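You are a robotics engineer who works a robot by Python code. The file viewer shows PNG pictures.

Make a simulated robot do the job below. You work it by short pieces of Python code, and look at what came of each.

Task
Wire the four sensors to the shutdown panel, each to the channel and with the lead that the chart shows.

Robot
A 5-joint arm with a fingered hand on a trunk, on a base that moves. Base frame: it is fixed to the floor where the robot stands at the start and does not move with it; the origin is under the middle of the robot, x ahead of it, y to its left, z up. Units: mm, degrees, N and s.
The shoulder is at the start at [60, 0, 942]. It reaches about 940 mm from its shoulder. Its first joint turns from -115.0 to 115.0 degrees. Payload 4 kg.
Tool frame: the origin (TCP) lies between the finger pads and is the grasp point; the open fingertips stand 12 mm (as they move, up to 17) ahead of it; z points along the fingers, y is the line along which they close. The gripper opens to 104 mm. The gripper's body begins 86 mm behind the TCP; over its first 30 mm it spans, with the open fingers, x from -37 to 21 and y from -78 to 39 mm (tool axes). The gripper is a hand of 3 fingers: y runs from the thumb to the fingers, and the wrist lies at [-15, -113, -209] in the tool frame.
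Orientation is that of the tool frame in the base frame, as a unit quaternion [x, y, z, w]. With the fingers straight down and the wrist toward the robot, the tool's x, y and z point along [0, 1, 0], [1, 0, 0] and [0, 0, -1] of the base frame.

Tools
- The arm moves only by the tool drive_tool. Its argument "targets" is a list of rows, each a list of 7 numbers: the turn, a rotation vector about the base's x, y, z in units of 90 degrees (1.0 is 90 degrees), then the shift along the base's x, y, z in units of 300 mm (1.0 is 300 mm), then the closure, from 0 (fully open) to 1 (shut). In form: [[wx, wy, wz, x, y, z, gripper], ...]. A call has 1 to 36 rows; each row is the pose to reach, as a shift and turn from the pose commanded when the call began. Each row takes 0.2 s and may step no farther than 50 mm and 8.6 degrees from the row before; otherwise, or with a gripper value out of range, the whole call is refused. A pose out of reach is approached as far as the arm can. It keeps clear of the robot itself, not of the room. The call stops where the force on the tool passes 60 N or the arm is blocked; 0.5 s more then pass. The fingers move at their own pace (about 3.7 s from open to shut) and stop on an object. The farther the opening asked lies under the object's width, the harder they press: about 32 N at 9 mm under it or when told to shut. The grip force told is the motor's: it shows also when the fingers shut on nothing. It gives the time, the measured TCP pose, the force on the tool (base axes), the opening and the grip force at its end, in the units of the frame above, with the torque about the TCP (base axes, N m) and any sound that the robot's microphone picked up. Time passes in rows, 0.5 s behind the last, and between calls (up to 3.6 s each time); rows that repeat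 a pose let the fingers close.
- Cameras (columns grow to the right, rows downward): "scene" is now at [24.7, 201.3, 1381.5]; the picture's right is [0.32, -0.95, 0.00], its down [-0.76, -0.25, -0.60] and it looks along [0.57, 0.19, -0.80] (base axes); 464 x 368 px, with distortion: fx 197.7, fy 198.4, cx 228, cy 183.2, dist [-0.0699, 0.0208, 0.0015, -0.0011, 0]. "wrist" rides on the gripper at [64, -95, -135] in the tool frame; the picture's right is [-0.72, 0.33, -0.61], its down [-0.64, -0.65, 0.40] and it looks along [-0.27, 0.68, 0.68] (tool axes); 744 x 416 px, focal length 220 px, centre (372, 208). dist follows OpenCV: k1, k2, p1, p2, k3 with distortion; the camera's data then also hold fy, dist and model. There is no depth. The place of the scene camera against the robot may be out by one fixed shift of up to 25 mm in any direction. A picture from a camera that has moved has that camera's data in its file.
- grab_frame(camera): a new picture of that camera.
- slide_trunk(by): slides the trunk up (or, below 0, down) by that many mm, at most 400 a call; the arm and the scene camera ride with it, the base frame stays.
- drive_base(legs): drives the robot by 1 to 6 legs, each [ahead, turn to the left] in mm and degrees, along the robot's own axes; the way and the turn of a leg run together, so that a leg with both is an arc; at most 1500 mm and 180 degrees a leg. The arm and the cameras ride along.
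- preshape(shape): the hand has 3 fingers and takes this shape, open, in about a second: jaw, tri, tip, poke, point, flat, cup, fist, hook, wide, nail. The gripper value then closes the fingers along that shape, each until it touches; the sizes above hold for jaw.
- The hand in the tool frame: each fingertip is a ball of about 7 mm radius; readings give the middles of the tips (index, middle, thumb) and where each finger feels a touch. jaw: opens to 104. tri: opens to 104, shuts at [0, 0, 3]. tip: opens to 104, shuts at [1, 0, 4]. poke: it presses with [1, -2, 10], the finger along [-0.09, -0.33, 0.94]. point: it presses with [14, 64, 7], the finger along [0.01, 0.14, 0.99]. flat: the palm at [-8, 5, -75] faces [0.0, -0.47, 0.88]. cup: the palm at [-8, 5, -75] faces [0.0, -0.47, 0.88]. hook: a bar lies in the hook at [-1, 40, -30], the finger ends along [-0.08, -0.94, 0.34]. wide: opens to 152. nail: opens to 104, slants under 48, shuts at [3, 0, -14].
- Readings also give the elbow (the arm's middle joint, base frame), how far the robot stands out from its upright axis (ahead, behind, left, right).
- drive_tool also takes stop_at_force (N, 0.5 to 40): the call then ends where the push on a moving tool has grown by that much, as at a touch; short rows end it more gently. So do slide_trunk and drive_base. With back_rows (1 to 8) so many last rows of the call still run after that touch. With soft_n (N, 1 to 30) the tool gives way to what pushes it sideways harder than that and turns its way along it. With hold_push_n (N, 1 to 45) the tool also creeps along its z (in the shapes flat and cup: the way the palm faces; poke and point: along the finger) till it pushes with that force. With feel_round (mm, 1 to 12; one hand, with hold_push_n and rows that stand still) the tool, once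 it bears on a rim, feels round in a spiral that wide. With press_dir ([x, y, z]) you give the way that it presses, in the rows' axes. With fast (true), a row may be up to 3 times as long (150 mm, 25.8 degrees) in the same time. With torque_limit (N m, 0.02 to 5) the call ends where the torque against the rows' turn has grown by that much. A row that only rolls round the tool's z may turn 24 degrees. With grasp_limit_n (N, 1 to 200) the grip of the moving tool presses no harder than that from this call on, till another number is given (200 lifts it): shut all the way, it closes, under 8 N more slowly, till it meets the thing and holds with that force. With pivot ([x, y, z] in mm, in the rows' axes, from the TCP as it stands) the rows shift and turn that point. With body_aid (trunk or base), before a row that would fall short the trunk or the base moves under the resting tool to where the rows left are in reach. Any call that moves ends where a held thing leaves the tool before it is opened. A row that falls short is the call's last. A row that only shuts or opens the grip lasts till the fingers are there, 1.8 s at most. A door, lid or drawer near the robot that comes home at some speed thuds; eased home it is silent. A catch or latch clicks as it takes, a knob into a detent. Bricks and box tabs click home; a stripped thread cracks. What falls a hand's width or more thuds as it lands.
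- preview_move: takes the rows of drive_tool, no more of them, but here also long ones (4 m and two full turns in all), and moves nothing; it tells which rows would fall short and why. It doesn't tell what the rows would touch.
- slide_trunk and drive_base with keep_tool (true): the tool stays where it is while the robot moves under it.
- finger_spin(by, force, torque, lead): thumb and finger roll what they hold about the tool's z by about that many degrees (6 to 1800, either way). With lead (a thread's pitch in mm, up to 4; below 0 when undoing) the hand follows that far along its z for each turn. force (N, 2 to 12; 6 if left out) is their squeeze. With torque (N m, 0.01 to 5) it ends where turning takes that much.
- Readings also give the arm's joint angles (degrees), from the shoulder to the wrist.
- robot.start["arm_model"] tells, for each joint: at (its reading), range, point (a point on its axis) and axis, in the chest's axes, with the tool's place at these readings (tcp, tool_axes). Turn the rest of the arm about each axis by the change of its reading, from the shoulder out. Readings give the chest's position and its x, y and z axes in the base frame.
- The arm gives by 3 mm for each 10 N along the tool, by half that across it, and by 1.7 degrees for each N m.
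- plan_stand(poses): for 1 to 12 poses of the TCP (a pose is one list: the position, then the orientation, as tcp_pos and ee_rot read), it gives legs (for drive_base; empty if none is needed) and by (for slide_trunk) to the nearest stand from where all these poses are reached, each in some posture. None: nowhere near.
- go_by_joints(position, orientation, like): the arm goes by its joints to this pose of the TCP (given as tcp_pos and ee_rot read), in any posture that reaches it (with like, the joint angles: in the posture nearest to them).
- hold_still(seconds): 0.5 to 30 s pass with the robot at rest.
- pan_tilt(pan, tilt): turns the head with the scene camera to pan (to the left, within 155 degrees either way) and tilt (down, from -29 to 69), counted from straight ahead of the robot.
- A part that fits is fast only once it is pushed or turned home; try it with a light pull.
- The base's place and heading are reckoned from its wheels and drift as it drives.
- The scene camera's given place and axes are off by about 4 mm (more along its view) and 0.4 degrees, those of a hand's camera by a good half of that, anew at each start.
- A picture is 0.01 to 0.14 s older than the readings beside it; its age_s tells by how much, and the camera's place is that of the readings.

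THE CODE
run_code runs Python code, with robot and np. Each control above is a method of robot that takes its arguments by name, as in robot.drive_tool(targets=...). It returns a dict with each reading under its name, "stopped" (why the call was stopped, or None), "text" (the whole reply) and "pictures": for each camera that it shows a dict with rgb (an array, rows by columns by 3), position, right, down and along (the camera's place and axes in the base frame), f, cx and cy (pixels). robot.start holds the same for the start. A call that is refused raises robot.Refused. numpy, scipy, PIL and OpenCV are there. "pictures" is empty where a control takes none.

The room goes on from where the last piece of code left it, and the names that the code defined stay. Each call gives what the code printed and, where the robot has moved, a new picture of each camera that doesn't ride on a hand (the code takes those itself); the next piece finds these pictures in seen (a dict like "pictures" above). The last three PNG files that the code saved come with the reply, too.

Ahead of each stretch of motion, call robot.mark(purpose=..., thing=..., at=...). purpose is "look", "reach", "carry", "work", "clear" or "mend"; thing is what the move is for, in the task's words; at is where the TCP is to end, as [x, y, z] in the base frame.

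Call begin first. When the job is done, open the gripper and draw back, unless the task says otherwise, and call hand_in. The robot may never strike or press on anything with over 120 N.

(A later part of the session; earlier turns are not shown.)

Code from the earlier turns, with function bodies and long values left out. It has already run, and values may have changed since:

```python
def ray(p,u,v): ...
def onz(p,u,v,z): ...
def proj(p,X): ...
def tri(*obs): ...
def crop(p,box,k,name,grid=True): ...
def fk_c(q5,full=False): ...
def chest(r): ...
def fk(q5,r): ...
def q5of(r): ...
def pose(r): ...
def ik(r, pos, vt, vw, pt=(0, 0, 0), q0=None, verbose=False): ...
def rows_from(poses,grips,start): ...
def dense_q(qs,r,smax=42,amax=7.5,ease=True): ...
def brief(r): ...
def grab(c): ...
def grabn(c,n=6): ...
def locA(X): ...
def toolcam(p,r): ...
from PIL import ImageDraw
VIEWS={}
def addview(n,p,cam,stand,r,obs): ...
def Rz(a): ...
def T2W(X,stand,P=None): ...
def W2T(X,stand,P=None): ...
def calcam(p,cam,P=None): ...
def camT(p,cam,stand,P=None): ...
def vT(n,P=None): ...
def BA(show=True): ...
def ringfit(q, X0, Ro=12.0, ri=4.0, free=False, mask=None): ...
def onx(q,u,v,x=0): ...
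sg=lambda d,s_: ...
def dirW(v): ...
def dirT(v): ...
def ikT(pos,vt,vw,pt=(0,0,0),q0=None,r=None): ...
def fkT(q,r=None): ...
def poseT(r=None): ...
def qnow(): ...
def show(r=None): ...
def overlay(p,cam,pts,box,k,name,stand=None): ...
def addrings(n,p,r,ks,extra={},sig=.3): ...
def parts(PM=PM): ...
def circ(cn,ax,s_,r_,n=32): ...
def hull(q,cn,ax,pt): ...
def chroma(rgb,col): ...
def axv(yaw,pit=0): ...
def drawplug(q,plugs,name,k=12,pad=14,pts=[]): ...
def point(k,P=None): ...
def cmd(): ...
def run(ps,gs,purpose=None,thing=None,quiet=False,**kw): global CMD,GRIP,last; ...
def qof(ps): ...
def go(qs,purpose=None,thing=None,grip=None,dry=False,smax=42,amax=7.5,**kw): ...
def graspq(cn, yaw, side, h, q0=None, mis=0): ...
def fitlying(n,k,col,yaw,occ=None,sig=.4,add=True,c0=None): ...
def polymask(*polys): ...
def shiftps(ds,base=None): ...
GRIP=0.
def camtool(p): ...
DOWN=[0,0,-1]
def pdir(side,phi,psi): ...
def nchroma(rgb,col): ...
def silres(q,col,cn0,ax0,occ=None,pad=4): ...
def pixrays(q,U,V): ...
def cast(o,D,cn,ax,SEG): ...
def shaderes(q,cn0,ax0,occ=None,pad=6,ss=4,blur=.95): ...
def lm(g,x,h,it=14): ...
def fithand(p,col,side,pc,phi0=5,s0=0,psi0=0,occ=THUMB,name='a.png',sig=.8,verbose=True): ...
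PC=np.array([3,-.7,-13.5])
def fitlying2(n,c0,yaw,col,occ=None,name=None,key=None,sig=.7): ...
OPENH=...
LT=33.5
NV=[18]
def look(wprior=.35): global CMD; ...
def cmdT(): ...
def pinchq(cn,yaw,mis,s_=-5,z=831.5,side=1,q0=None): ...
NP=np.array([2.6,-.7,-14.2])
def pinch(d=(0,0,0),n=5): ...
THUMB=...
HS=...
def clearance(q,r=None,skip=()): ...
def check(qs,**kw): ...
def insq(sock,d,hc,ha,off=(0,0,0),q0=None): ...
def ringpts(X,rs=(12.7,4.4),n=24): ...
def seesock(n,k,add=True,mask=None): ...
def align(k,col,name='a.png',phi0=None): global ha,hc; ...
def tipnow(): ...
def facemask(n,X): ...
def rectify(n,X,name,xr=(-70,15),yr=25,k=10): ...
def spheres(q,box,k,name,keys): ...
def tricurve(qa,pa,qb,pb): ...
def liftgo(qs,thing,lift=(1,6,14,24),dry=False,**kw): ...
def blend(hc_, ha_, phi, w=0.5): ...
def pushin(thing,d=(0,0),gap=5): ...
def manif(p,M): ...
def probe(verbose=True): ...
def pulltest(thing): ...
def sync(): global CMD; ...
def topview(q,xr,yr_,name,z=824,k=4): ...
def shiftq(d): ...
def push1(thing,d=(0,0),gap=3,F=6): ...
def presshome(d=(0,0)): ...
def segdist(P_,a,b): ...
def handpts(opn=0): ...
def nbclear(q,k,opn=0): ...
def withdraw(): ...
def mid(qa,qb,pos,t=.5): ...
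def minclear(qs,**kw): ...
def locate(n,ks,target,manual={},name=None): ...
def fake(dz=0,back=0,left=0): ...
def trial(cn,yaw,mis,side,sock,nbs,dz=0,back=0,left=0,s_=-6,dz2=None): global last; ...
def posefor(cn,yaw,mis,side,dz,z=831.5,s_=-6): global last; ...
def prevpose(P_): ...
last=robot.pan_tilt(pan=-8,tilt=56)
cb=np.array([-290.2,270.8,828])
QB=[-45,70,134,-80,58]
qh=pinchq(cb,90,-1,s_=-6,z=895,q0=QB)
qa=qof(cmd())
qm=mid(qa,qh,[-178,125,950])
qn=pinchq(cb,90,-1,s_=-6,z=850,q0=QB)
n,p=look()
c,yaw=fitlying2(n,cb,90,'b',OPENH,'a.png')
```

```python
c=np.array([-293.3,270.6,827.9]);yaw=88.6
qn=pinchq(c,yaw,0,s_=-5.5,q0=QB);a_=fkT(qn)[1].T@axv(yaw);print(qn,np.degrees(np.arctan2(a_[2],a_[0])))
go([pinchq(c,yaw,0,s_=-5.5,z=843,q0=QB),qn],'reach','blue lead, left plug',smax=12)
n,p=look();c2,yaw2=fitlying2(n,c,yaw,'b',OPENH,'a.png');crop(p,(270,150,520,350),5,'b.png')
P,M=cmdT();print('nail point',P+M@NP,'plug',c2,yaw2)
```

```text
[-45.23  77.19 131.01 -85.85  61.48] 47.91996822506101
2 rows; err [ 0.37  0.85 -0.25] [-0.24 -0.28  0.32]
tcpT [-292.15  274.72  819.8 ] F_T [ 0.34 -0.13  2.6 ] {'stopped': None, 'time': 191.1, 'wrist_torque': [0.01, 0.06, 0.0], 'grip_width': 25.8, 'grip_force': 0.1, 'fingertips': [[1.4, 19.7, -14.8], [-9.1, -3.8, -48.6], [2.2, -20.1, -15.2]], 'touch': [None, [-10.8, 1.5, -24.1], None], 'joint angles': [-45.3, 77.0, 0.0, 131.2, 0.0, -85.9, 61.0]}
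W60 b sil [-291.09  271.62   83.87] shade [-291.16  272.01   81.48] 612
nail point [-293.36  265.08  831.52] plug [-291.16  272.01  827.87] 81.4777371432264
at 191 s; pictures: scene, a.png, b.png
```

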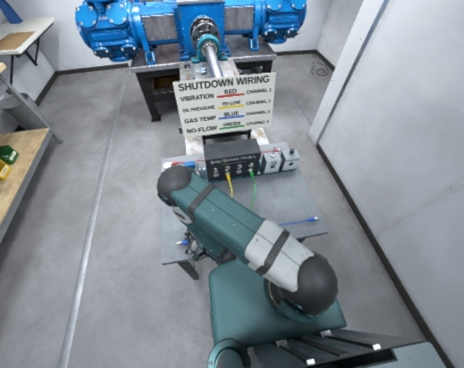

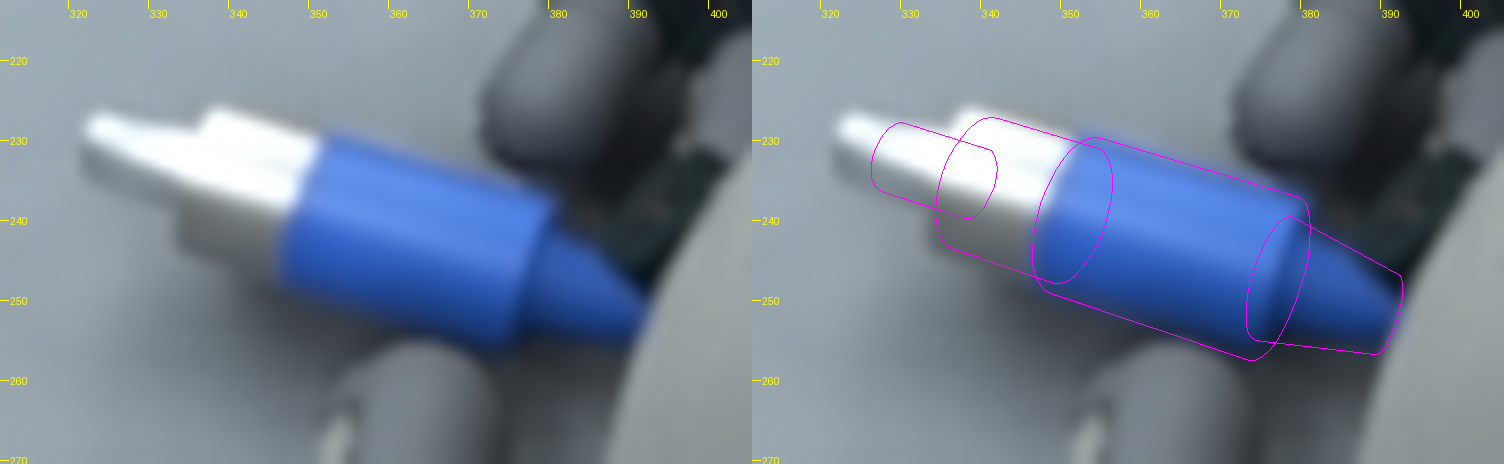

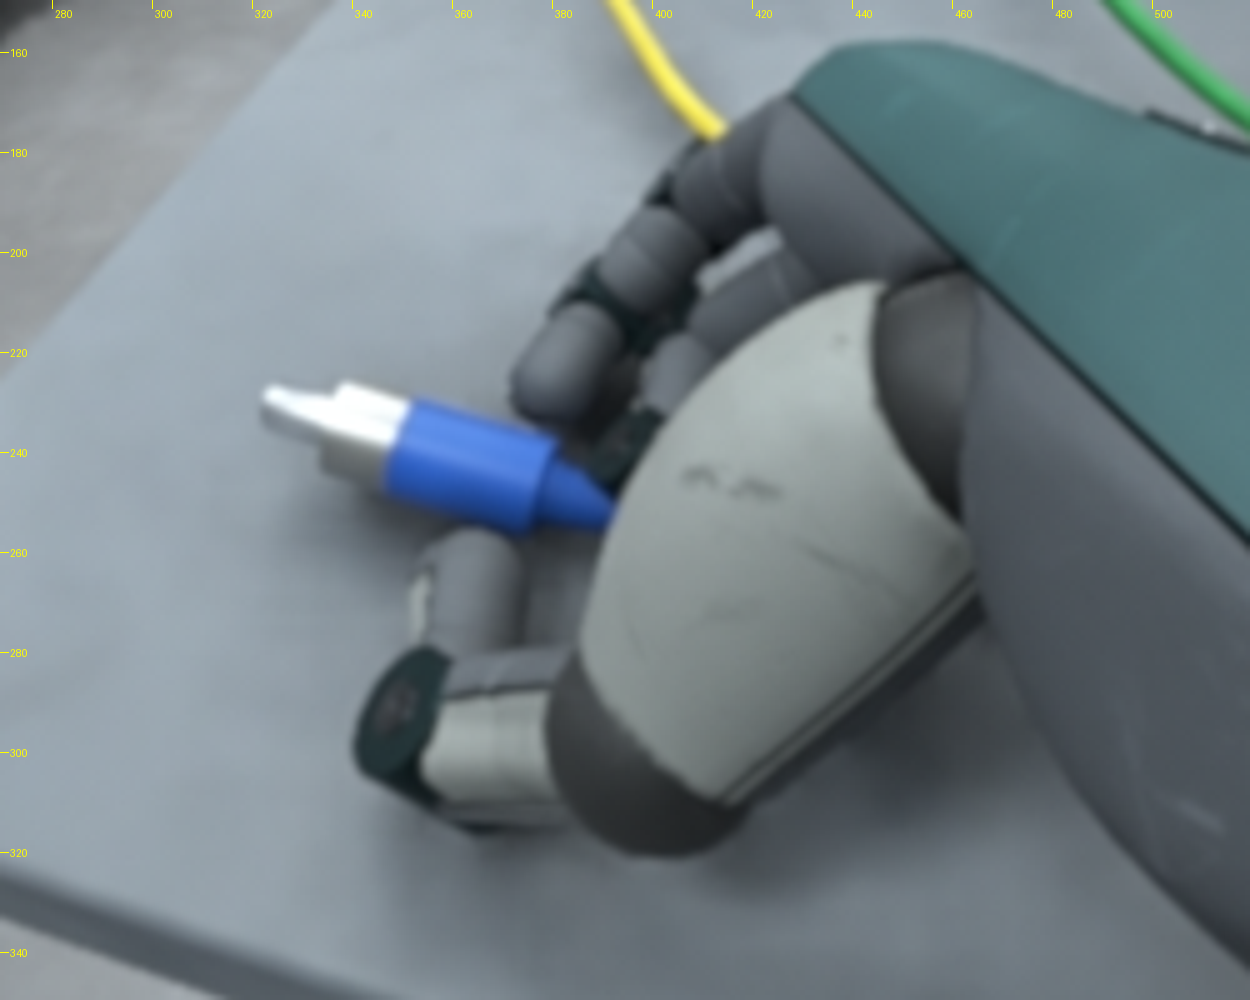

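```python
qt=camtool(p)
for uv in((395,241),(388,243),(405,225),(399,212),(380,225)):
    o_,d_=ray(qt,*uv);print(uv,[np.round(o_+d_*(x-o_[0])/d_[0],1) for x in(-12,-9,-6,2)])
P,M=cmdT();c_t=M.T@(c2-P);a_t=M.T@axv(yaw2);print('flat guess',c_t,a_t)
x=np.r_[c_t,42,7]
for _ in range(2):
    f2=shaderes(qt,x[:3],pdir(1,*x[3:]),OPENH)
    x,sd,cst=lm(lambda x:f2(x[:3],pdir(1,x[3],x[4])),x,[.3,.3,.3,1.5,1.5]);print(x,sd,cst,'T',P+M@x[:3],M@pdir(1,*x[3:]))
drawplug(qt,[(x[:3],pdir(1,*x[3:]))],'a.png',pts=[[-10.8,1.5,-24.1],[-9.1,-3.8,-48.6]])
def nb(side,phi,psi,s_,low,sock='3',dpitch=0,dyaw=0):
    a=pdir(side,phi,psi);dn=pdir(side,phi+90,0);h=PC-s_*a+low*dn
    qi=ikT(point(sock)+[10.5,0,0],a,axv(dyaw,dpitch),pt=h+LT*a,q0=[0,50,115,-10,110*side])
    print(side,phi,psi,s_,low,dpitch,dyaw,np.round(qi),nbclear(qi,str(int(sock)+side)),[(float(a_),b,c) for a_,b,c in clearance(qi)[:1]])
for phi,psi,s_,low in((40,5,-7,3),(40,0,-7,3),(35,0,-7,1),(30,0,-7,0),(40,-5,-7,2)):
    nb(1,phi,psi,s_,low);nb(1,phi,psi,s_,low,dpitch=4,dyaw=-4)
for phi in(35,40,45,50):nb(-1,phi,0,-5,0)
```

```text
(395, 241) [array([-12. ,  10.8, -21.4]), array([ -9. ,   6.7, -26. ]), array([ -6. ,   2.5, -30.5]), array([  2. ,  -8.6, -42.7])]
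(388, 243) [array([-12. ,  12.2, -12.6]), array([ -9. ,   8. , -17.5]), array([ -6. ,   3.7, -22.4]), array([  2. ,  -7.5, -35.5])]
(405, 225) [array([-12. ,  25.3, -27.9]), array([ -9. ,  20.6, -32.2]), array([ -6. ,  15.8, -36.5]), array([  2. ,   3.2, -48. ])]
(399, 212) [array([-12. ,  50. , -12.4]), array([ -9. ,  44.3, -17.3]), array([ -6. ,  38.6, -22.2]), array([  2. ,  23.4, -35.4])]
(380, 225) [array([-12. ,  45.6,  13.2]), array([-9. , 40. ,  7.3]), array([-6. , 34.5,  1.4]), array([  2. ,  19.7, -14.4])]
flat guess [ 4.59  1.34 -6.58] [0.67 0.13 0.73]
[ 5.42  0.47 -7.42 34.81 -1.75] [0.17 0.37 0.49 0.54 0.46] 321.3927882394205 T [-292.04  271.98  829.05] [-0.01  0.97  0.22]
[ 5.42  0.47 -7.42 34.81 -1.75] [0.17 0.38 0.5  0.54 0.46] 363.296557634004 T [-292.04  271.98  829.05] [-0.01  0.97  0.22]
1 40 5 -7 3 0 0 [  0.  56. 117. -28. 110.] ['-1.7 idip1.0', '-8.6 ipip0.75', '-6.3 ipip0.75'] [(21.7, 'panel', 'itip')]
1 40 5 -7 3 4 -4 [ -0.  58. 118. -35. 115.] ['4.4 ipip0.25', '-2.6 ipip0.75', '-5.6 iprox0.25'] [(21.8, 'panel', 'itip')]
1 40 0 -7 3 0 0 [  0.  55. 116. -22. 114.] ['2.3 ipip0.25', '-5.4 ipip0.75', '-5.6 ipip1.0'] [(22.7, 'panel', 'itip')]
1 40 0 -7 3 4 -4 [ -0.  57. 118. -29. 120.] ['8.2 ipip0.25', '0.7 ipip0.75', '-4.8 iprox0.5'] [(22.7, 'panel', 'itip')]
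1 35 0 -7 1 0 0 [  0.  54. 115. -16. 110.] ['0.2 ipip0.25', '-7.3 ipip0.75', '-5.0 ipip0.75'] [(22.7, 'panel', 'itip')]
1 35 0 -7 1 4 -4 [ -0.  56. 116. -23. 115.] ['5.7 ipip0.5', '-1.9 ipip1.0', '-3.9 iprox0.25'] [(22.6, 'panel', 'itip')]
1 30 0 -7 0 0 0 [  0.  54. 113. -10. 107.] ['-2.3 ipip0.25', '-7.0 ipip0.75', '-4.1 ipip0.75'] [(22.8, 'panel', 'itip')]
1 30 0 -7 0 4 -4 [ -0.  55. 114. -17. 112.] ['2.8 ipip0.5', '-4.5 ipip1.0', '-3.1 iprox0.25'] [(22.6, 'panel', 'itip')]
1 40 -5 -7 2 0 0 [ -0.  54. 115. -17. 119.] ['6.5 ipip0.25', '-1.7 ipip0.75', '-4.6 ipip1.0'] [(22.6, 'panel', 'ttip')]
1 40 -5 -7 2 4 -4 [ -1.  56. 117. -24. 124.] ['12.3 ipip0.5', '4.6 ipip1.0', '-3.3 iprox0.5'] [(22.7, 'panel', 'ttip')]
-1 35 0 -5 0 0 0 [  -6.   54.  109.  -10. -109.] ['-4.4 mpip0.25', '-1.5 mpip0.25', '-1.7 iprox0.25'] [(20.0, 'panel', 'ttip')]
-1 40 0 -5 0 0 0 [  -6.   54.  112.  -17. -113.] ['-3.6 mpip0.25', '-2.2 mpip0.25', '-1.0 iprox0.5'] [(20.2, 'panel', 'ttip')]
-1 45 0 -5 0 0 0 [  -6.   55.  114.  -23. -117.] ['-1.5 mpip0.25', '-3.5 mpip0.5', '-1.4 mpip0.5'] [(20.4, 'panel', 'ttip')]
-1 50 0 -5 0 0 0 [  -6.   55.  115.  -29. -121.] ['0.8 mdip1.0', '-3.0 mpip0.5', '-2.8 mpip0.5'] [(20.5, 'panel', 'ttip')]
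at 191 s; pictures: a.png
```

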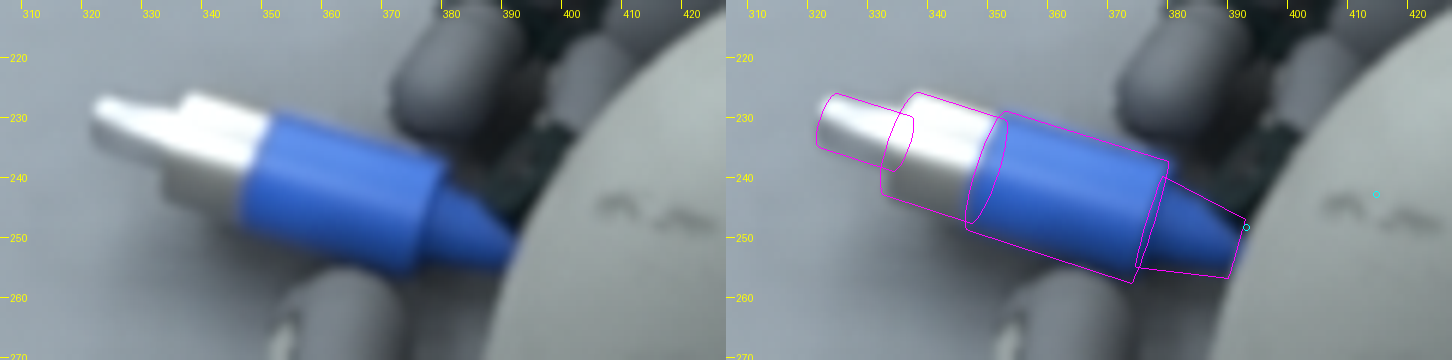

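```python
run(shiftps([[.7,0,0]]*3),[GRIP]+[1.0]*2,hold_push_n=3.5,press_dir=DOWN,grasp_limit_n=5)
n,p=look();hc,ha=fithand(p,'b',1,PC,33,-5.5,0,occ=THUMB,sig=2.5);crop(p,(270,150,520,350),5,'b.png')
```

```text
3 rows; err [ 0.17 -1.23 -1.65] [-0.12 -0.1   0.05]
tcpT [-291.58  272.6   818.4 ] F_T [-0.87  0.22  2.1 ] {'stopped': None, 'time': 194.7, 'mean force': [0.54, -0.18, 2.93], 'wrist_torque': [0.01, 0.04, 0.01], 'grip_width': 9.4, 'grip_force': 4.3, 'fingertips': [[3.1, 11.9, -13.3], [-8.0, -3.7, -56.8], [3.0, -13.9, -14.5]], 'touch': [[3.3, 5.8, -13.5], None, [2.1, -8.8, -14.0]], 'joint angles': [-45.2, 77.3, 0.0, 130.8, 0.0, -85.8, 61.0]}
in hand: centre [ 6.46 -3.1  -9.38] phi,psi [41.57 -4.23] sd [0.14 0.3  0.41 0.53 0.47] pinch at s -5.5 tip [31.83 -5.61 13.12] cost 471
at 195 s; pictures: scene, a.png, b.png
```

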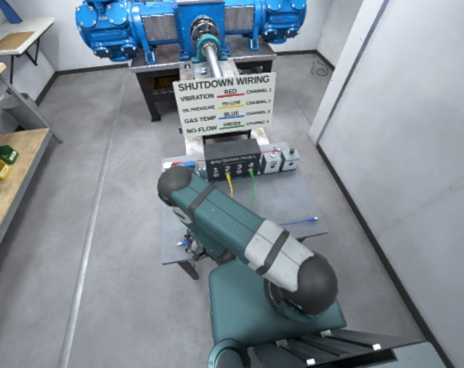

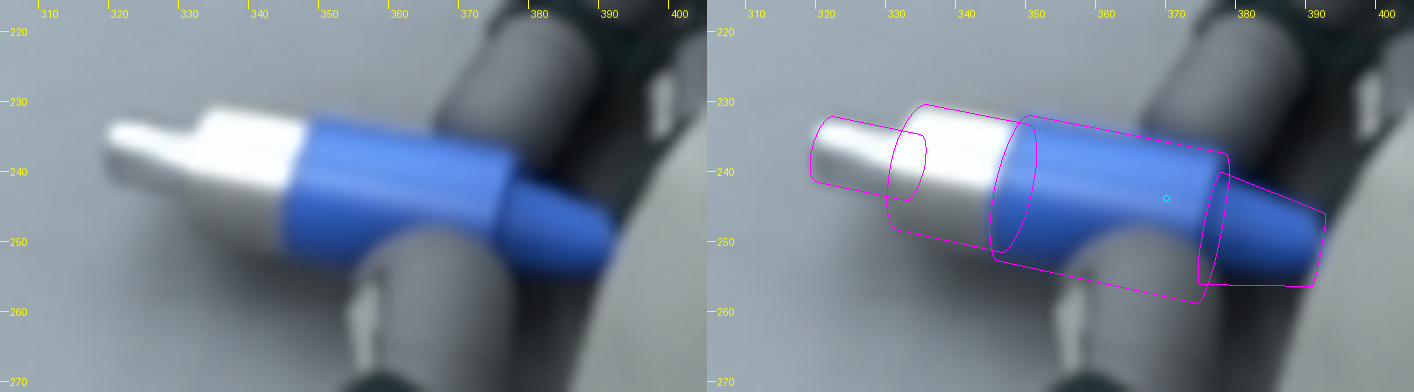

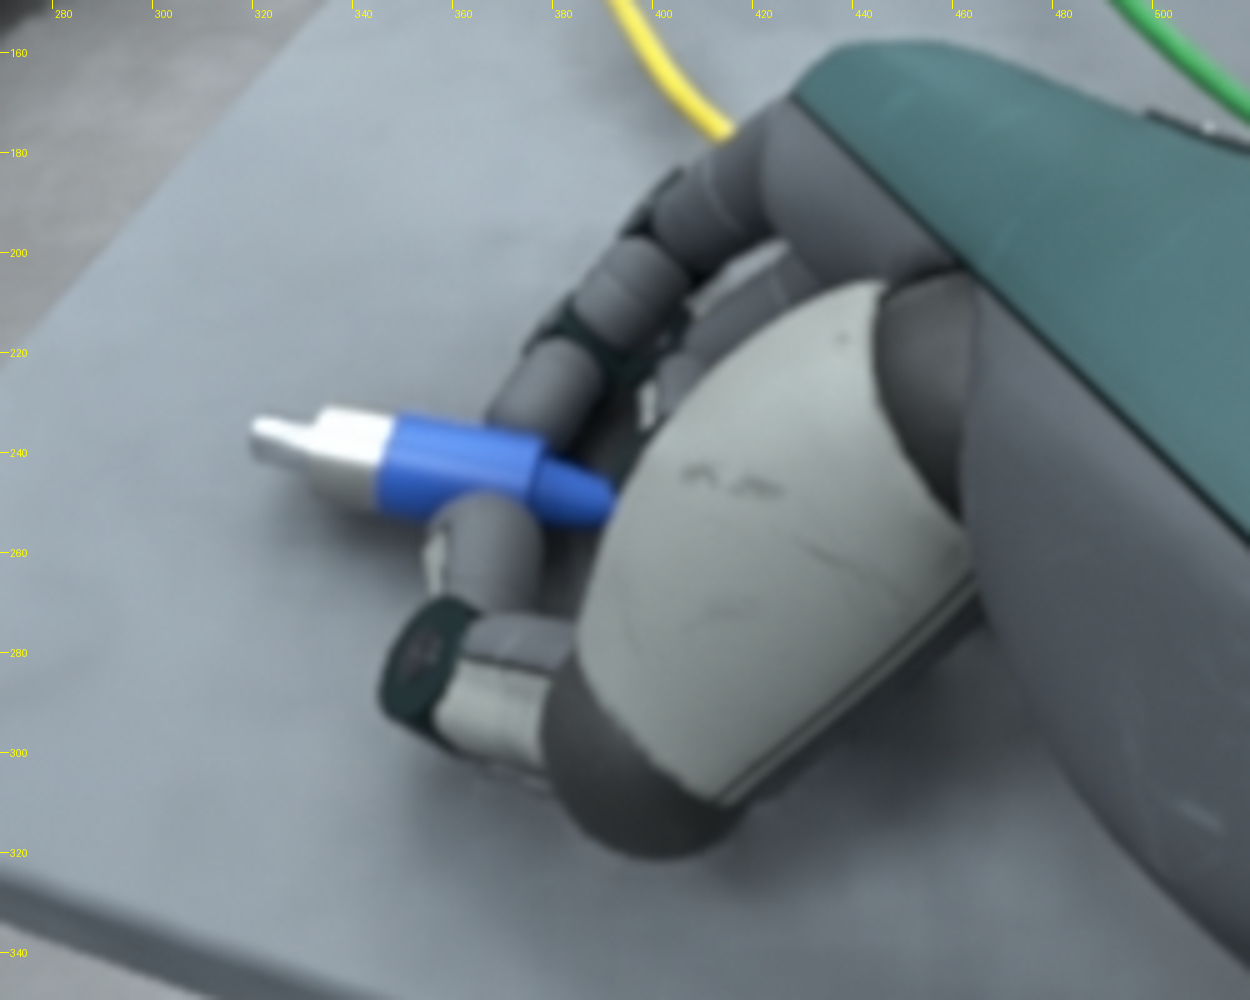

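```python
hc,ha=fithand(p,'b',1,PC,42,-5.5,-3,occ=THUMB,name=None)
hc,ha=blend(hc,ha,45,.4)
sync()
def insq2(sock,d,dp=0,dy=0,off=(0,0,0),q0=None):
    return ikT(point(sock)+[-d,0,0]+np.array(off),ha,axv(dy,dp),pt=hc+LT*ha,q0=[0,50,115,-10,110*np.sign(ha[0])] if q0 is None else q0)
qe=insq2('3',25,2,-2,off=(0,0,3));q0_=qof(cmd())
for d in(25,10,0,-10.5):
    q_=insq2('3',d,2,-2);print(d,nbclear(q_,'4'),nbclear(q_,'2'))
qa=mid(q0_,qe,[-225,268,965],.22);qb=mid(q0_,qe,[-120,105,975],.62);qc=insq2('3',45,2,-2,off=(0,12,35))
check([qa,qb,qc,qe])
liftgo([qa,qb,qc,qe],'blue lead to channel 3',dry=True,smax=36)
```

```text
in hand: centre [ 6.3  -2.82 -9.08] phi,psi [42.08 -3.84] sd [0.1  0.21 0.29 0.51 0.46] pinch at s -5.5 tip [31.48 -5.1  13.66] cost 488
blend phi,psi 43.2 -3.0 tip moved 1.1
edges [-2.90625, 3.03125] centre 0.0625 cmd-measured (T) [array([-0.89,  1.18, -1.08]), array([ 0.58,  0.78, -0.87]), array([-0.21,  0.65, -0.45])]
25 ['39.2 idip0.25', '31.2 idip0.75', '8.1 ipip0.75'] ['43.3 ttip0.5', '38.9 ttip0.75', '34.4 ttip1.0']
10 ['26.7 idip0.75', '18.9 ipip0.25', '-3.4 iprox0.25'] ['34.6 ttip0.75', '33.4 ttip0.75', '34.4 ttip1.0']
0 ['18.6 idip1.0', '10.5 ipip0.5', '-5.7 iprox0.5'] ['30.9 ttip0.75', '32.0 ttip1.0', '34.4 ttip1.0']
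-10.5 ['9.8 ipip0.5', '2.0 ipip1.0', '-5.7 iprox0.5'] ['29.1 ttip1.0', '32.0 ttip1.0', '35.4 ttip1.0']
IK residual 8.4 [-39.52  59.38 139.4  -86.68  88.45]
[-45.  76. 132. -86.  64.] [-288.  269.  844.] [(16.2, 'table', 'ttip'), (236.8, 'sNF', 'ipip')]
[-44.  72. 134. -86.  71.] [-277.  272.  873.] [(43.0, 'table', 'mpip'), (226.8, 'sNF', 'ipip')]
[-43.  68. 137. -87.  77.] [-264.  271.  902.] [(67.8, 'table', 'mpip'), (214.8, 'sNF', 'ipip')]
[-42.  64. 138. -87.  83.] [-246.  269.  932.] [(93.8, 'table', 'mpip'), (199.9, 'sNF', 'ipip')]
[-40.  60. 139. -87.  88.] [-224.  265.  963.] [(121.7, 'table', 'mpip'), (183.8, 'sNF', 'ipip')]
[-37.  55. 140. -84.  92.] [-195.  255.  987.] [(143.5, 'table', 'mpip'), (165.6, 'sNF', 'ipip')]
[-32.  51. 140. -77.  94.] [-166.  230.  997.] [(140.1, 'panel', 'ipip'), (145.2, 'sNF', 'ipip')]
[-28.  48. 140. -69.  96.] [-143.  199.  997.] [(111.5, 'panel', 'ipip'), (128.4, 'sNF', 'ipip')]
[-23.  45. 140. -62.  98.] [-128.  167.  993.] [(97.8, 'panel', 'ipip'), (120.0, 'sNF', 'idip')]
[-20.  43. 140. -55.  99.] [-121.  135.  986.] [(94.5, 'panel', 'ipip'), (121.4, 'sNF', 'idip')]
[-16.  42. 140. -49. 102.] [-119.  105.  975.] [(97.8, 'panel', 'ipip'), (129.6, 'table', 'mpip')]
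[-13.  43. 140. -45. 105.] [-120.   80.  963.] [(103.2, 'panel', 'idip'), (117.3, 'table', 'mpip')]
[-11.  43. 139. -41. 110.] [-118.   58.  952.] [(105.4, 'panel', 'idip'), (106.1, 'table', 'mpip')]
[ -8.  44. 137. -38. 114.] [-115.   38.  942.] [(95.5, 'table', 'mpip'), (105.7, 'panel', 'idip')]
[ -6.  45. 135. -35. 119.] [-109.   18.  931.] [(84.8, 'table', 'mpip'), (100.8, 'panel', 'itip')]
[ -3.  47. 132. -32. 123.] [-95.  -7. 919.] [(71.8, 'table', 'ipip'), (87.9, 'panel', 'itip')]
[ -1.  52. 126. -31. 123.] [-71. -26. 896.] [(48.3, 'table', 'mpip'), (64.5, 'panel', 'ttip')]
[ -0.  55. 123. -31. 122.] [-64. -30. 882.] [(34.6, 'table', 'mpip'), (57.6, 'panel', 'ttip')]
min clearance (np.float64(57.6), 'panel', 'ttip') table (np.float64(34.6), 'table', 'mpip')
23 every row is in reach
fingertips at the last pose, as now bent (base frame): [[762.0, 206.0, 873.0], [765.0, 245.0, 900.0], [778.0, 202.0, 892.0]]
at 195 s; pictures: scene
```

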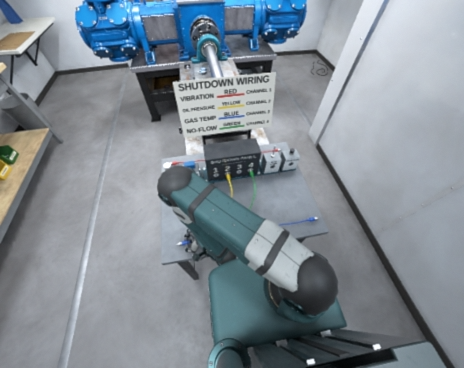

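```python
qb=mid(q0_,qe,[-135,112,972],.62)
liftgo([qa,qb,qc,qe],'blue lead to channel 3',smax=36)
hc0,ha0=hc.copy(),ha.copy()
X=align('3','b');n='W%d'%(NV[0]-1);crop(VIEWS[n]['p'],(0,0,744,416),2,'b.png')
ps_=grabn('scene',5);crop(ps_,(140,120,350,290),6,'c.png')
```

```text
min clearance (np.float64(57.6), 'panel', 'ttip') table (np.float64(34.6), 'table', 'mpip')
23 rows; err [ 0.2   0.62 -1.56] [ 0.27 -0.05 -0.25]
tcpT [-56.68 -21.15 871.4 ] F_T [-0.04 -0.73  0.3 ] {'stopped': None, 'time': 199.8, 'wrist_torque': [0.01, 0.03, -0.01], 'grip_width': 6.9, 'grip_force': 20.0, 'fingertips': [[4.3, 10.5, -12.9], [-6.9, -2.5, -58.1], [5.2, -13.8, -15.1]], 'touch': [[4.7, 5.4, -10.1], None, [5.4, -9.4, -11.2]], 'joint angles': [-0.6, 54.6, 0.0, 123.8, 0.0, -31.4, 122.8]}
in hand: centre [ 8.14 -2.42 -9.24] phi,psi [35.04  2.52] sd [0.1  0.21 0.3  0.46 0.36] pinch at s -6.6 tip [35.95 -0.93 10.26] cost 635
socket 3 seen at [ -0.8  -28.36 880.35] model [  0.   -28.95 880.48] rms 5.4
tip [-25.18 -35.83 884.57] tip-socket [-24.38  -7.48   4.22] axis deg [ 55.95 -11.87   3.44]
at 200 s; pictures: scene, a.png, b.png, c.png
```

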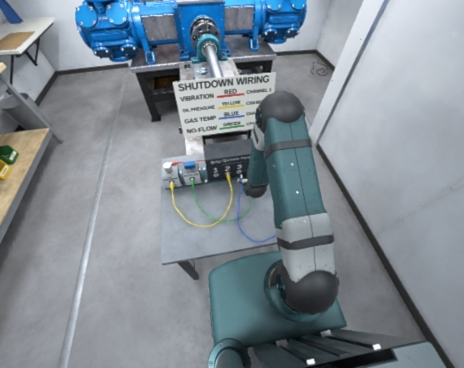

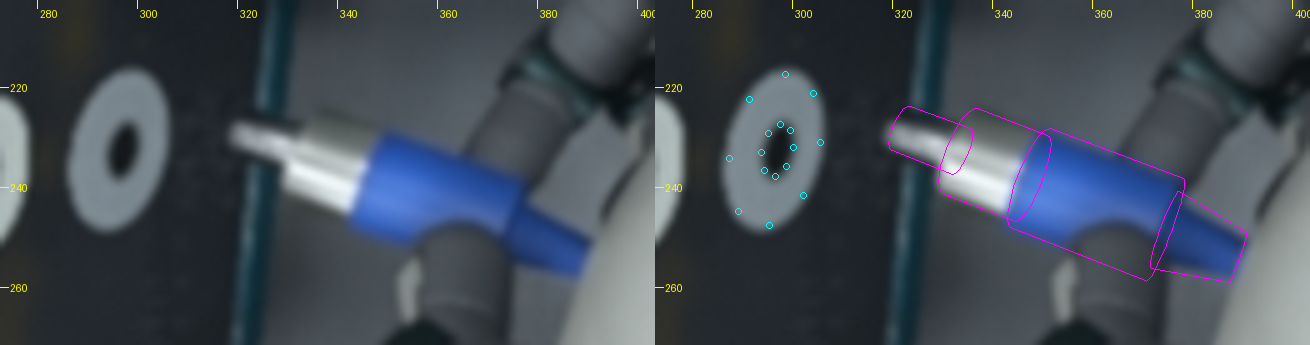

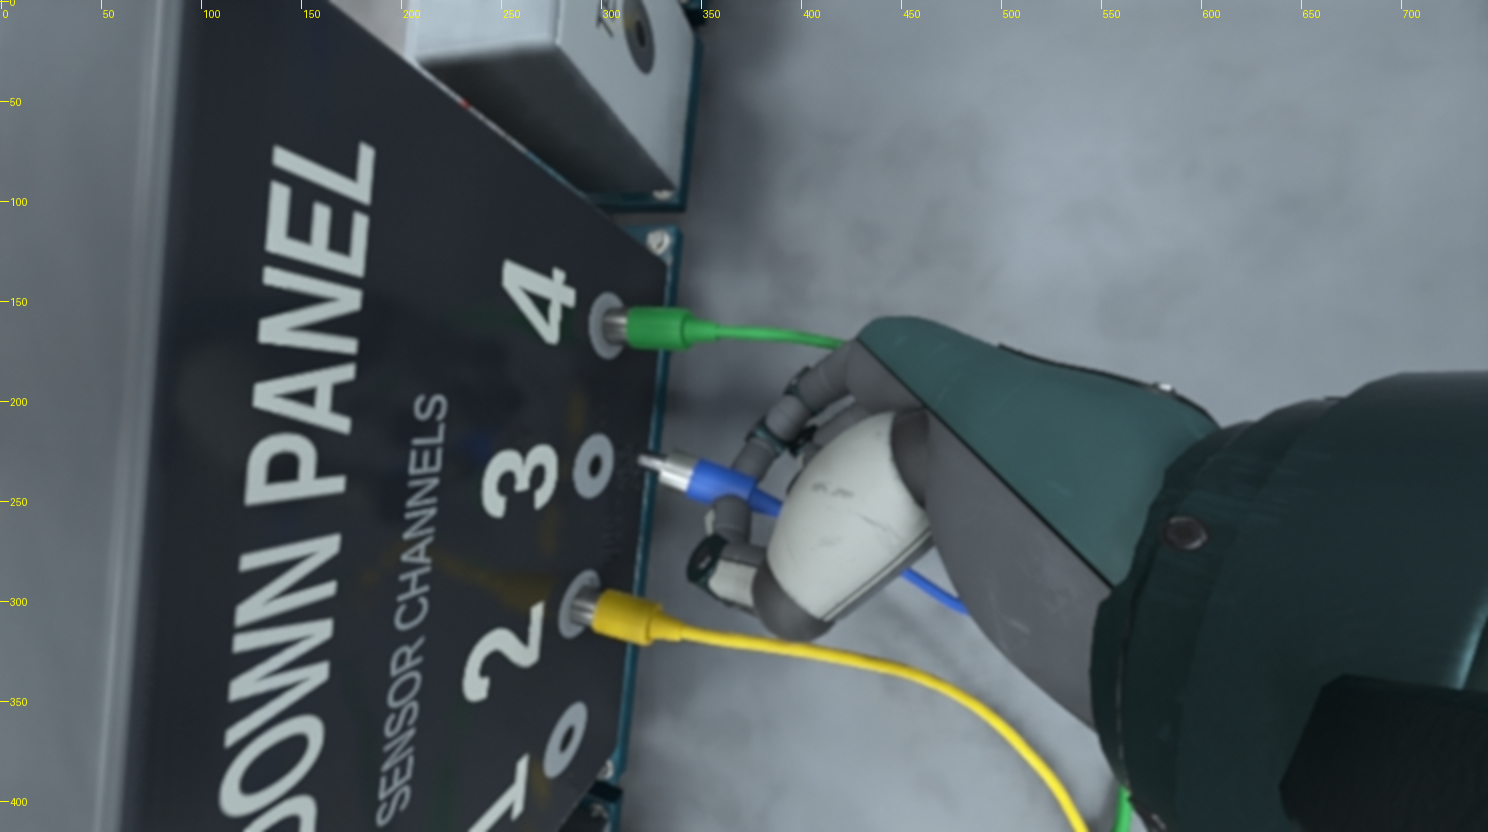

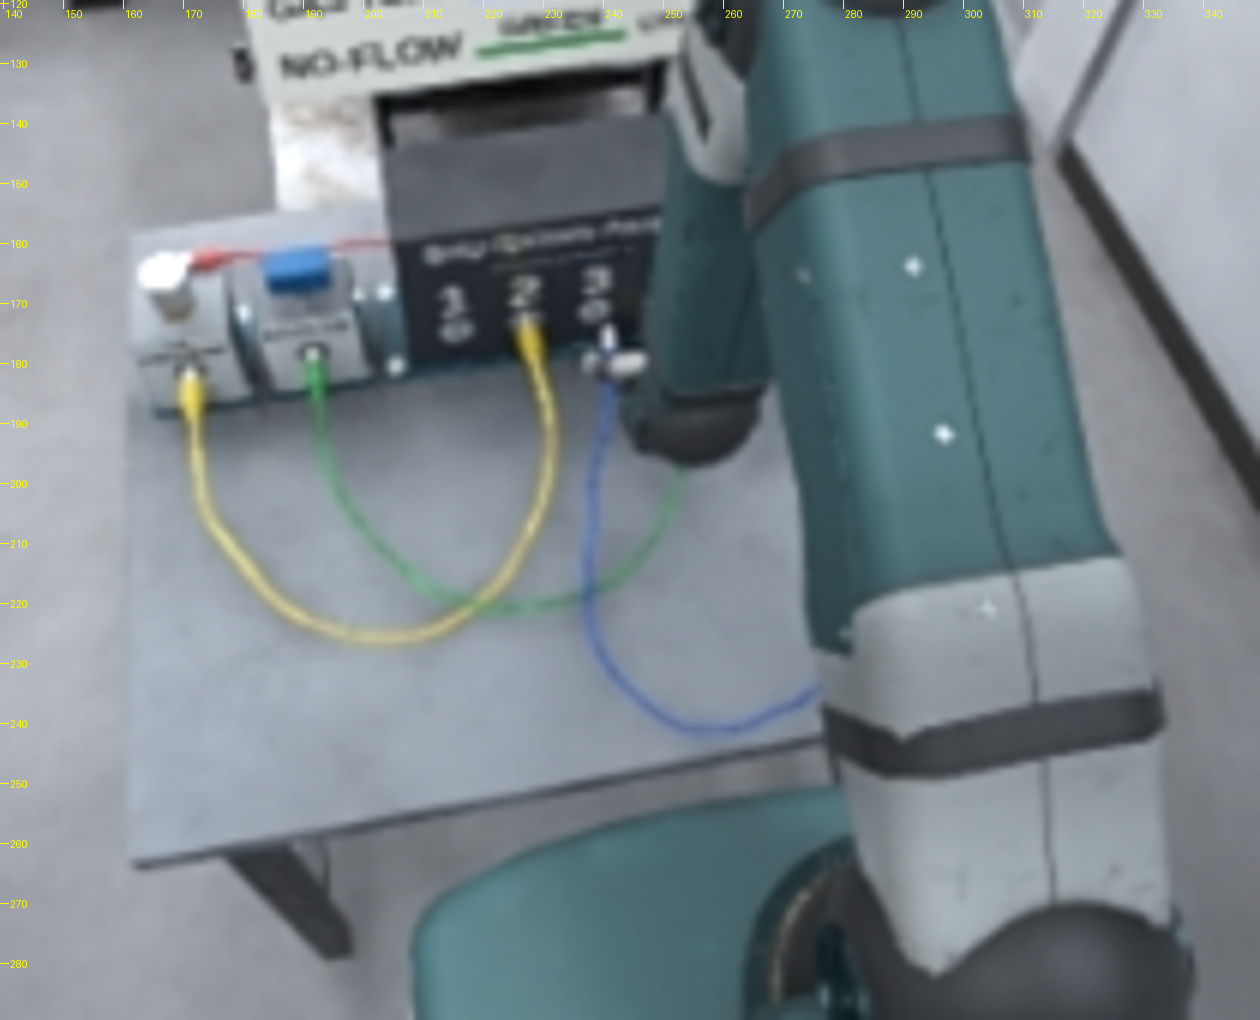

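```python
p=grabn('wrist',14);P,M=cmdT()
for pc_,sg in((PC,.8),(np.array([4.8,-1.6,-12.3]),.8),(np.array([5,-1.8,-10.7]),.8),(np.array([4.8,-1.,-12.3]),.3),(PC,5)):
    h_,a_=fithand(p,'b',1,pc_,37,-5,3,occ=THUMB,name=None,sig=sg);print('   tip-X',P+M@(h_+LT*a_)-X,M@a_*57.3)
im=crop(p,(310,200,410,280),12,'a.png');d=ImageDraw.Draw(im);d.polygon([((u-310+.5)*12,(v-200+.5)*12) for u,v in np.array(THUMB).reshape(-1,2)],outline='red') if np.array(THUMB).size<200 else None;im.save('a.png')
print(type(THUMB),np.array(THUMB).shape)
```

```text
in hand: centre [ 8.24 -2.61 -9.46] phi,psi [34.76  2.38] sd [0.09 0.19 0.27 0.44 0.34] pinch at s -6.5 tip [36.15 -1.2   9.91] cost 665
   tip-X [-24.48  -7.57   4.69] [ 55.91 -11.98   3.72]
in hand: centre [ 8.25 -2.58 -9.52] phi,psi [34.72  2.67] sd [0.1  0.21 0.29 0.45 0.34] pinch at s -4.4 tip [36.16 -1.    9.83] cost 658
   tip-X [-24.54  -7.75   4.59] [ 55.87 -12.2    3.54]
in hand: centre [ 8.04 -2.32 -8.93] phi,psi [34.64  2.44] sd [0.1  0.22 0.3  0.46 0.36] pinch at s -3.5 tip [35.99 -0.87 10.37] cost 652
   tip-X [-24.27  -7.48   4.14] [ 55.88 -12.11   3.76]
in hand: centre [ 8.29 -2.41 -9.54] phi,psi [35.04  2.32] sd [0.06 0.12 0.16 0.44 0.33] pinch at s -4.4 tip [36.11 -1.03  9.97] cost 712
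   tip-X [-24.48  -7.64   4.52] [ 55.97 -11.74   3.58]
in hand: centre [  8.56  -3.39 -10.65] phi,psi [34.86  3.15] sd [0.15 0.32 0.46 0.5  0.4 ] pinch at s -6.0 tip [36.41 -1.52  8.76] cost 623
   tip-X [-25.12  -8.06   5.62] [ 55.85 -12.42   3.08]
<class 'numpy.ndarray'> (416, 744)
at 200 s; pictures: a.png
```

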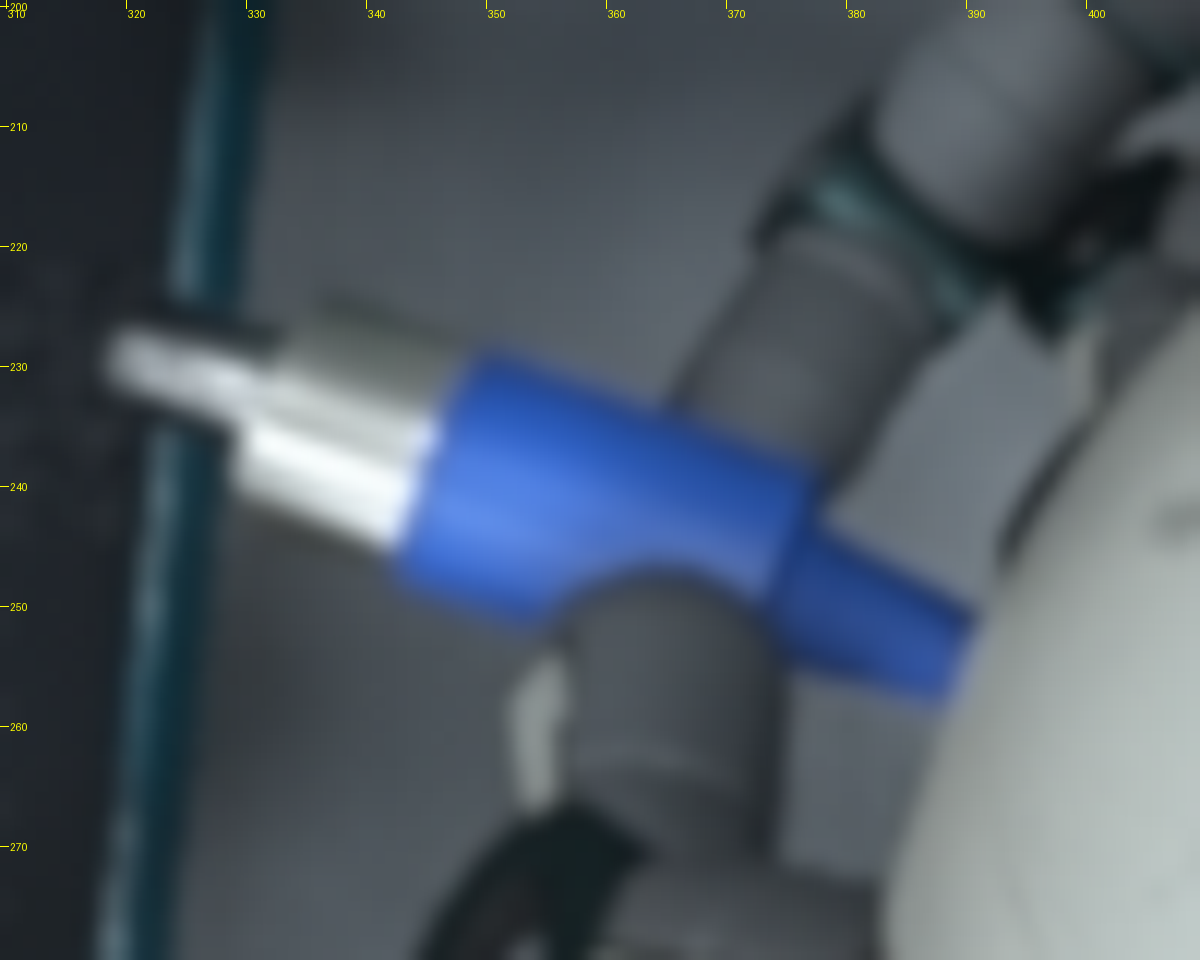

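```python
hc,ha=fithand(p,'b',1,np.array([4.8,-1.4,-12.3]),36,-4.5,3,occ=THUMB,name=None,sig=.6)
qt=camtool(p);box=(330,140,480,330);k=6;im=crop(p,box,k,'a.png');d=ImageDraw.Draw(im)
for nm in('itip','idip','ipip','iprox','ikn','mtip','mdip','mpip','mkn','ttip','tip_','tmcp'):
    v=np.array(HS[nm],float);u=proj(qt,v[:3])[0];r_=v[3]*220/((v[:3]-qt['position'])@qt['along'])*k;x,y=(u-box[:2]+.5)*k;d.ellipse([x-r_,y-r_,x+r_,y+r_],outline='magenta');d.text((x,y),nm,fill='yellow')
im.save('a.png')
for uv in((382,219),(401,192),(410,186),(430,180)):
    o_,d_=ray(qt,*uv);print(uv,[np.round(o_+d_*(x-o_[0])/d_[0],1) for x in(-6,-3,0,3,6,9)])
for dp,dy in((0,0),(3,-3),(3,-5),(4,-6),(0,-6),(5,0)):
    print(dp,dy,[nbclear(insq2('3',d_,dp,dy),'4') for d_ in(0,-10.5)])
```

```text
in hand: centre [ 8.17 -2.48 -9.3 ] phi,psi [34.84  2.48] sd [0.09 0.18 0.25 0.45 0.35] pinch at s -4.4 tip [36.05 -1.01 10.11] cost 670
(382, 219) [array([-6. , 43. ,  2.4]), array([-3. , 37.1, -3.6]), array([ 0. , 31.2, -9.6]), array([  3. ,  25.3, -15.5]), array([  6. ,  19.4, -21.5]), array([  9. ,  13.5, -27.5])]
(401, 192) [array([ -6. ,  73.7, -13. ]), array([ -3. ,  66.5, -18.3]), array([  0. ,  59.3, -23.6]), array([  3. ,  52.1, -28.9]), array([  6. ,  44.9, -34.2]), array([  9. ,  37.7, -39.6])]
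(410, 186) [array([ -6. ,  74.2, -25.1]), array([ -3. ,  67. , -29.9]), array([  0. ,  59.7, -34.7]), array([  3. ,  52.5, -39.5]), array([  6. ,  45.3, -44.3]), array([  9. ,  38.1, -49.1])]
(430, 180) [array([ -6. ,  61.6, -51.6]), array([ -3. ,  54.9, -55.3]), array([  0. ,  48.2, -58.9]), array([  3. ,  41.5, -62.6]), array([  6. ,  34.8, -66.3]), array([  9. ,  28.1, -69.9])]
0 0 [['7.3 idip1.0', '-1.7 ipip0.5', '-6.9 ipip0.75'], ['-2.3 ipip0.25', '-9.3 ipip0.75', '-6.5 ipip0.75']]
3 -3 [['11.3 ipip0.25', '2.6 ipip0.5', '-6.1 iprox0.25'], ['2.0 ipip0.5', '-5.9 ipip1.0', '-6.1 iprox0.25']]
3 -5 [['13.6 ipip0.25', '5.3 ipip0.75', '-4.9 iprox0.25'], ['4.5 ipip0.5', '-3.3 ipip1.0', '-4.9 iprox0.25']]
4 -6 [['14.9 ipip0.25', '6.7 ipip0.75', '-4.6 iprox0.5'], ['5.9 ipip0.5', '-1.8 ipip1.0', '-4.6 iprox0.5']]
0 -6 [['14.6 ipip0.25', '6.1 ipip0.5', '-2.8 iprox0.25'], ['5.4 ipip0.5', '-2.0 ipip1.0', '-2.8 iprox0.25']]
5 0 [['7.9 idip1.0', '-0.9 ipip0.5', '-8.5 ipip1.0'], ['-1.3 ipip0.5', '-8.8 ipip1.0', '-8.5 ipip1.0']]
at 200 s; pictures: a.png
```

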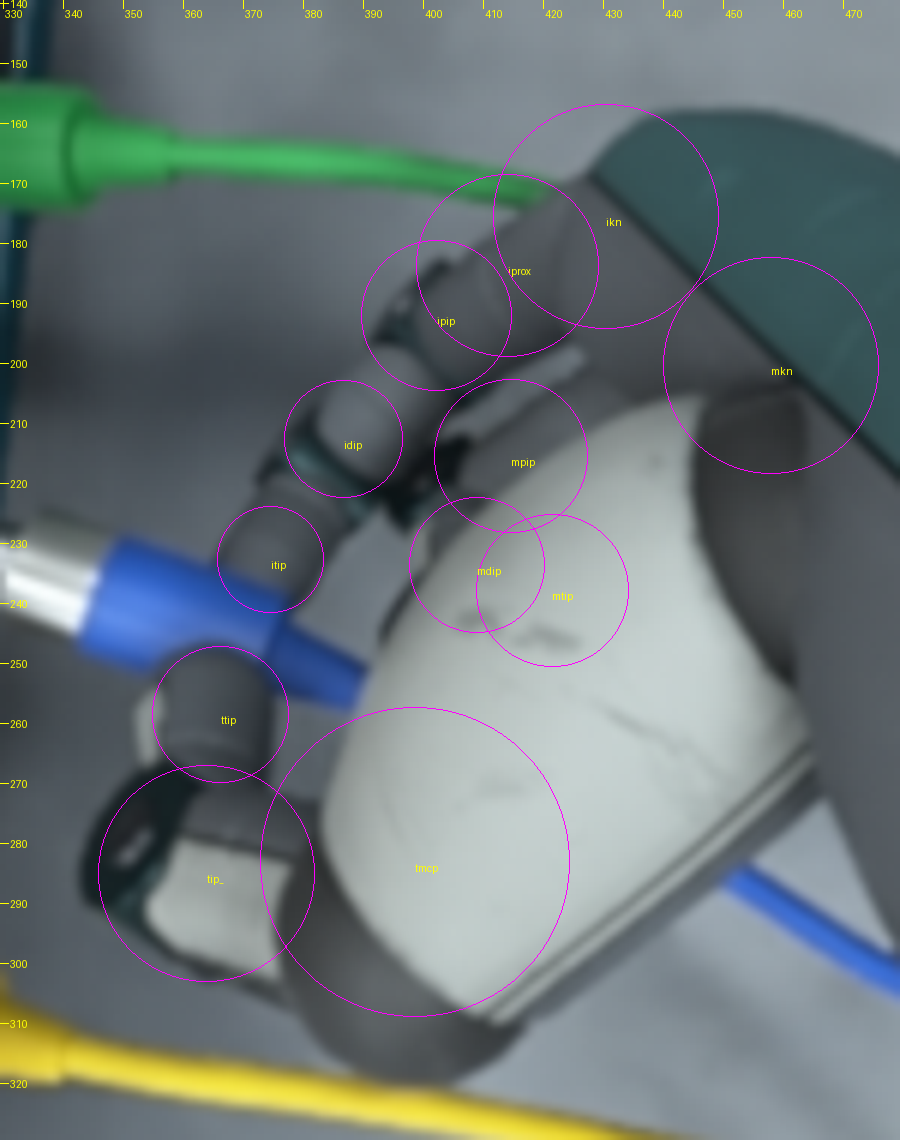

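```python
sync()
off=X-point('3');off[0]=0
go([insq2('3',12,.5,-6,off),insq2('3',3.5,.5,-6,off)],'carry','blue lead to channel 3',smax=10,amax=3)
hc0,ha0=hc.copy(),ha.copy()
PC0=PC.copy();PC=np.array([4.8,-1.4,-12.3])
X=align('3','b');n='W%d'%(NV[0]-1);crop(VIEWS[n]['p'],(260,120,500,340),5,'b.png')
P,M=cmdT();print('with old fit',P+M@(hc0+LT*ha0)-X)
```

```text
edges [-2.84375, 2.96875] centre 0.0625 cmd-measured (T) [array([-0.33, -0.09,  1.93]), array([-0.68,  0.37,  1.46]), array([-0.01, -0.32,  1.7 ])]
5 rows; err [-0.3   0.92 -0.54] [-0.02 -0.13 -0.08]
tcpT [-37.6  -17.13 868.9 ] F_T [ 0.51  0.01 -0.2 ] {'stopped': None, 'time': 201.0, 'wrist_torque': [0.05, 0.0, -0.01], 'grip_width': 6.8, 'grip_force': 19.9, 'fingertips': [[3.1, 10.3, -12.8], [-6.9, -2.5, -58.1], [4.3, -14.1, -14.2]], 'touch': [[3.3, 6.4, -10.3], None, [4.1, -8.5, -11.0]], 'joint angles': [-0.6, 54.4, 0.0, 118.4, 0.0, -22.3, 115.7]}
in hand: centre [ 7.27 -2.31 -9.22] phi,psi [38.91  2.99] sd [0.11 0.22 0.31 0.61 0.46] pinch at s -3.8 tip [33.69 -0.54 12.11] cost 827
socket 3 seen at [ -0.84 -26.59 880.47] model [  0.   -28.95 880.48] rms 7.0
tip [ -4.48 -25.85 877.57] tip-socket [-3.64  0.74 -2.89] axis deg [57.12 -3.59 -2.68]
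with old fit [-3.08 -1.02 -0.42]
at 201 s; pictures: scene, a.png, b.png
```

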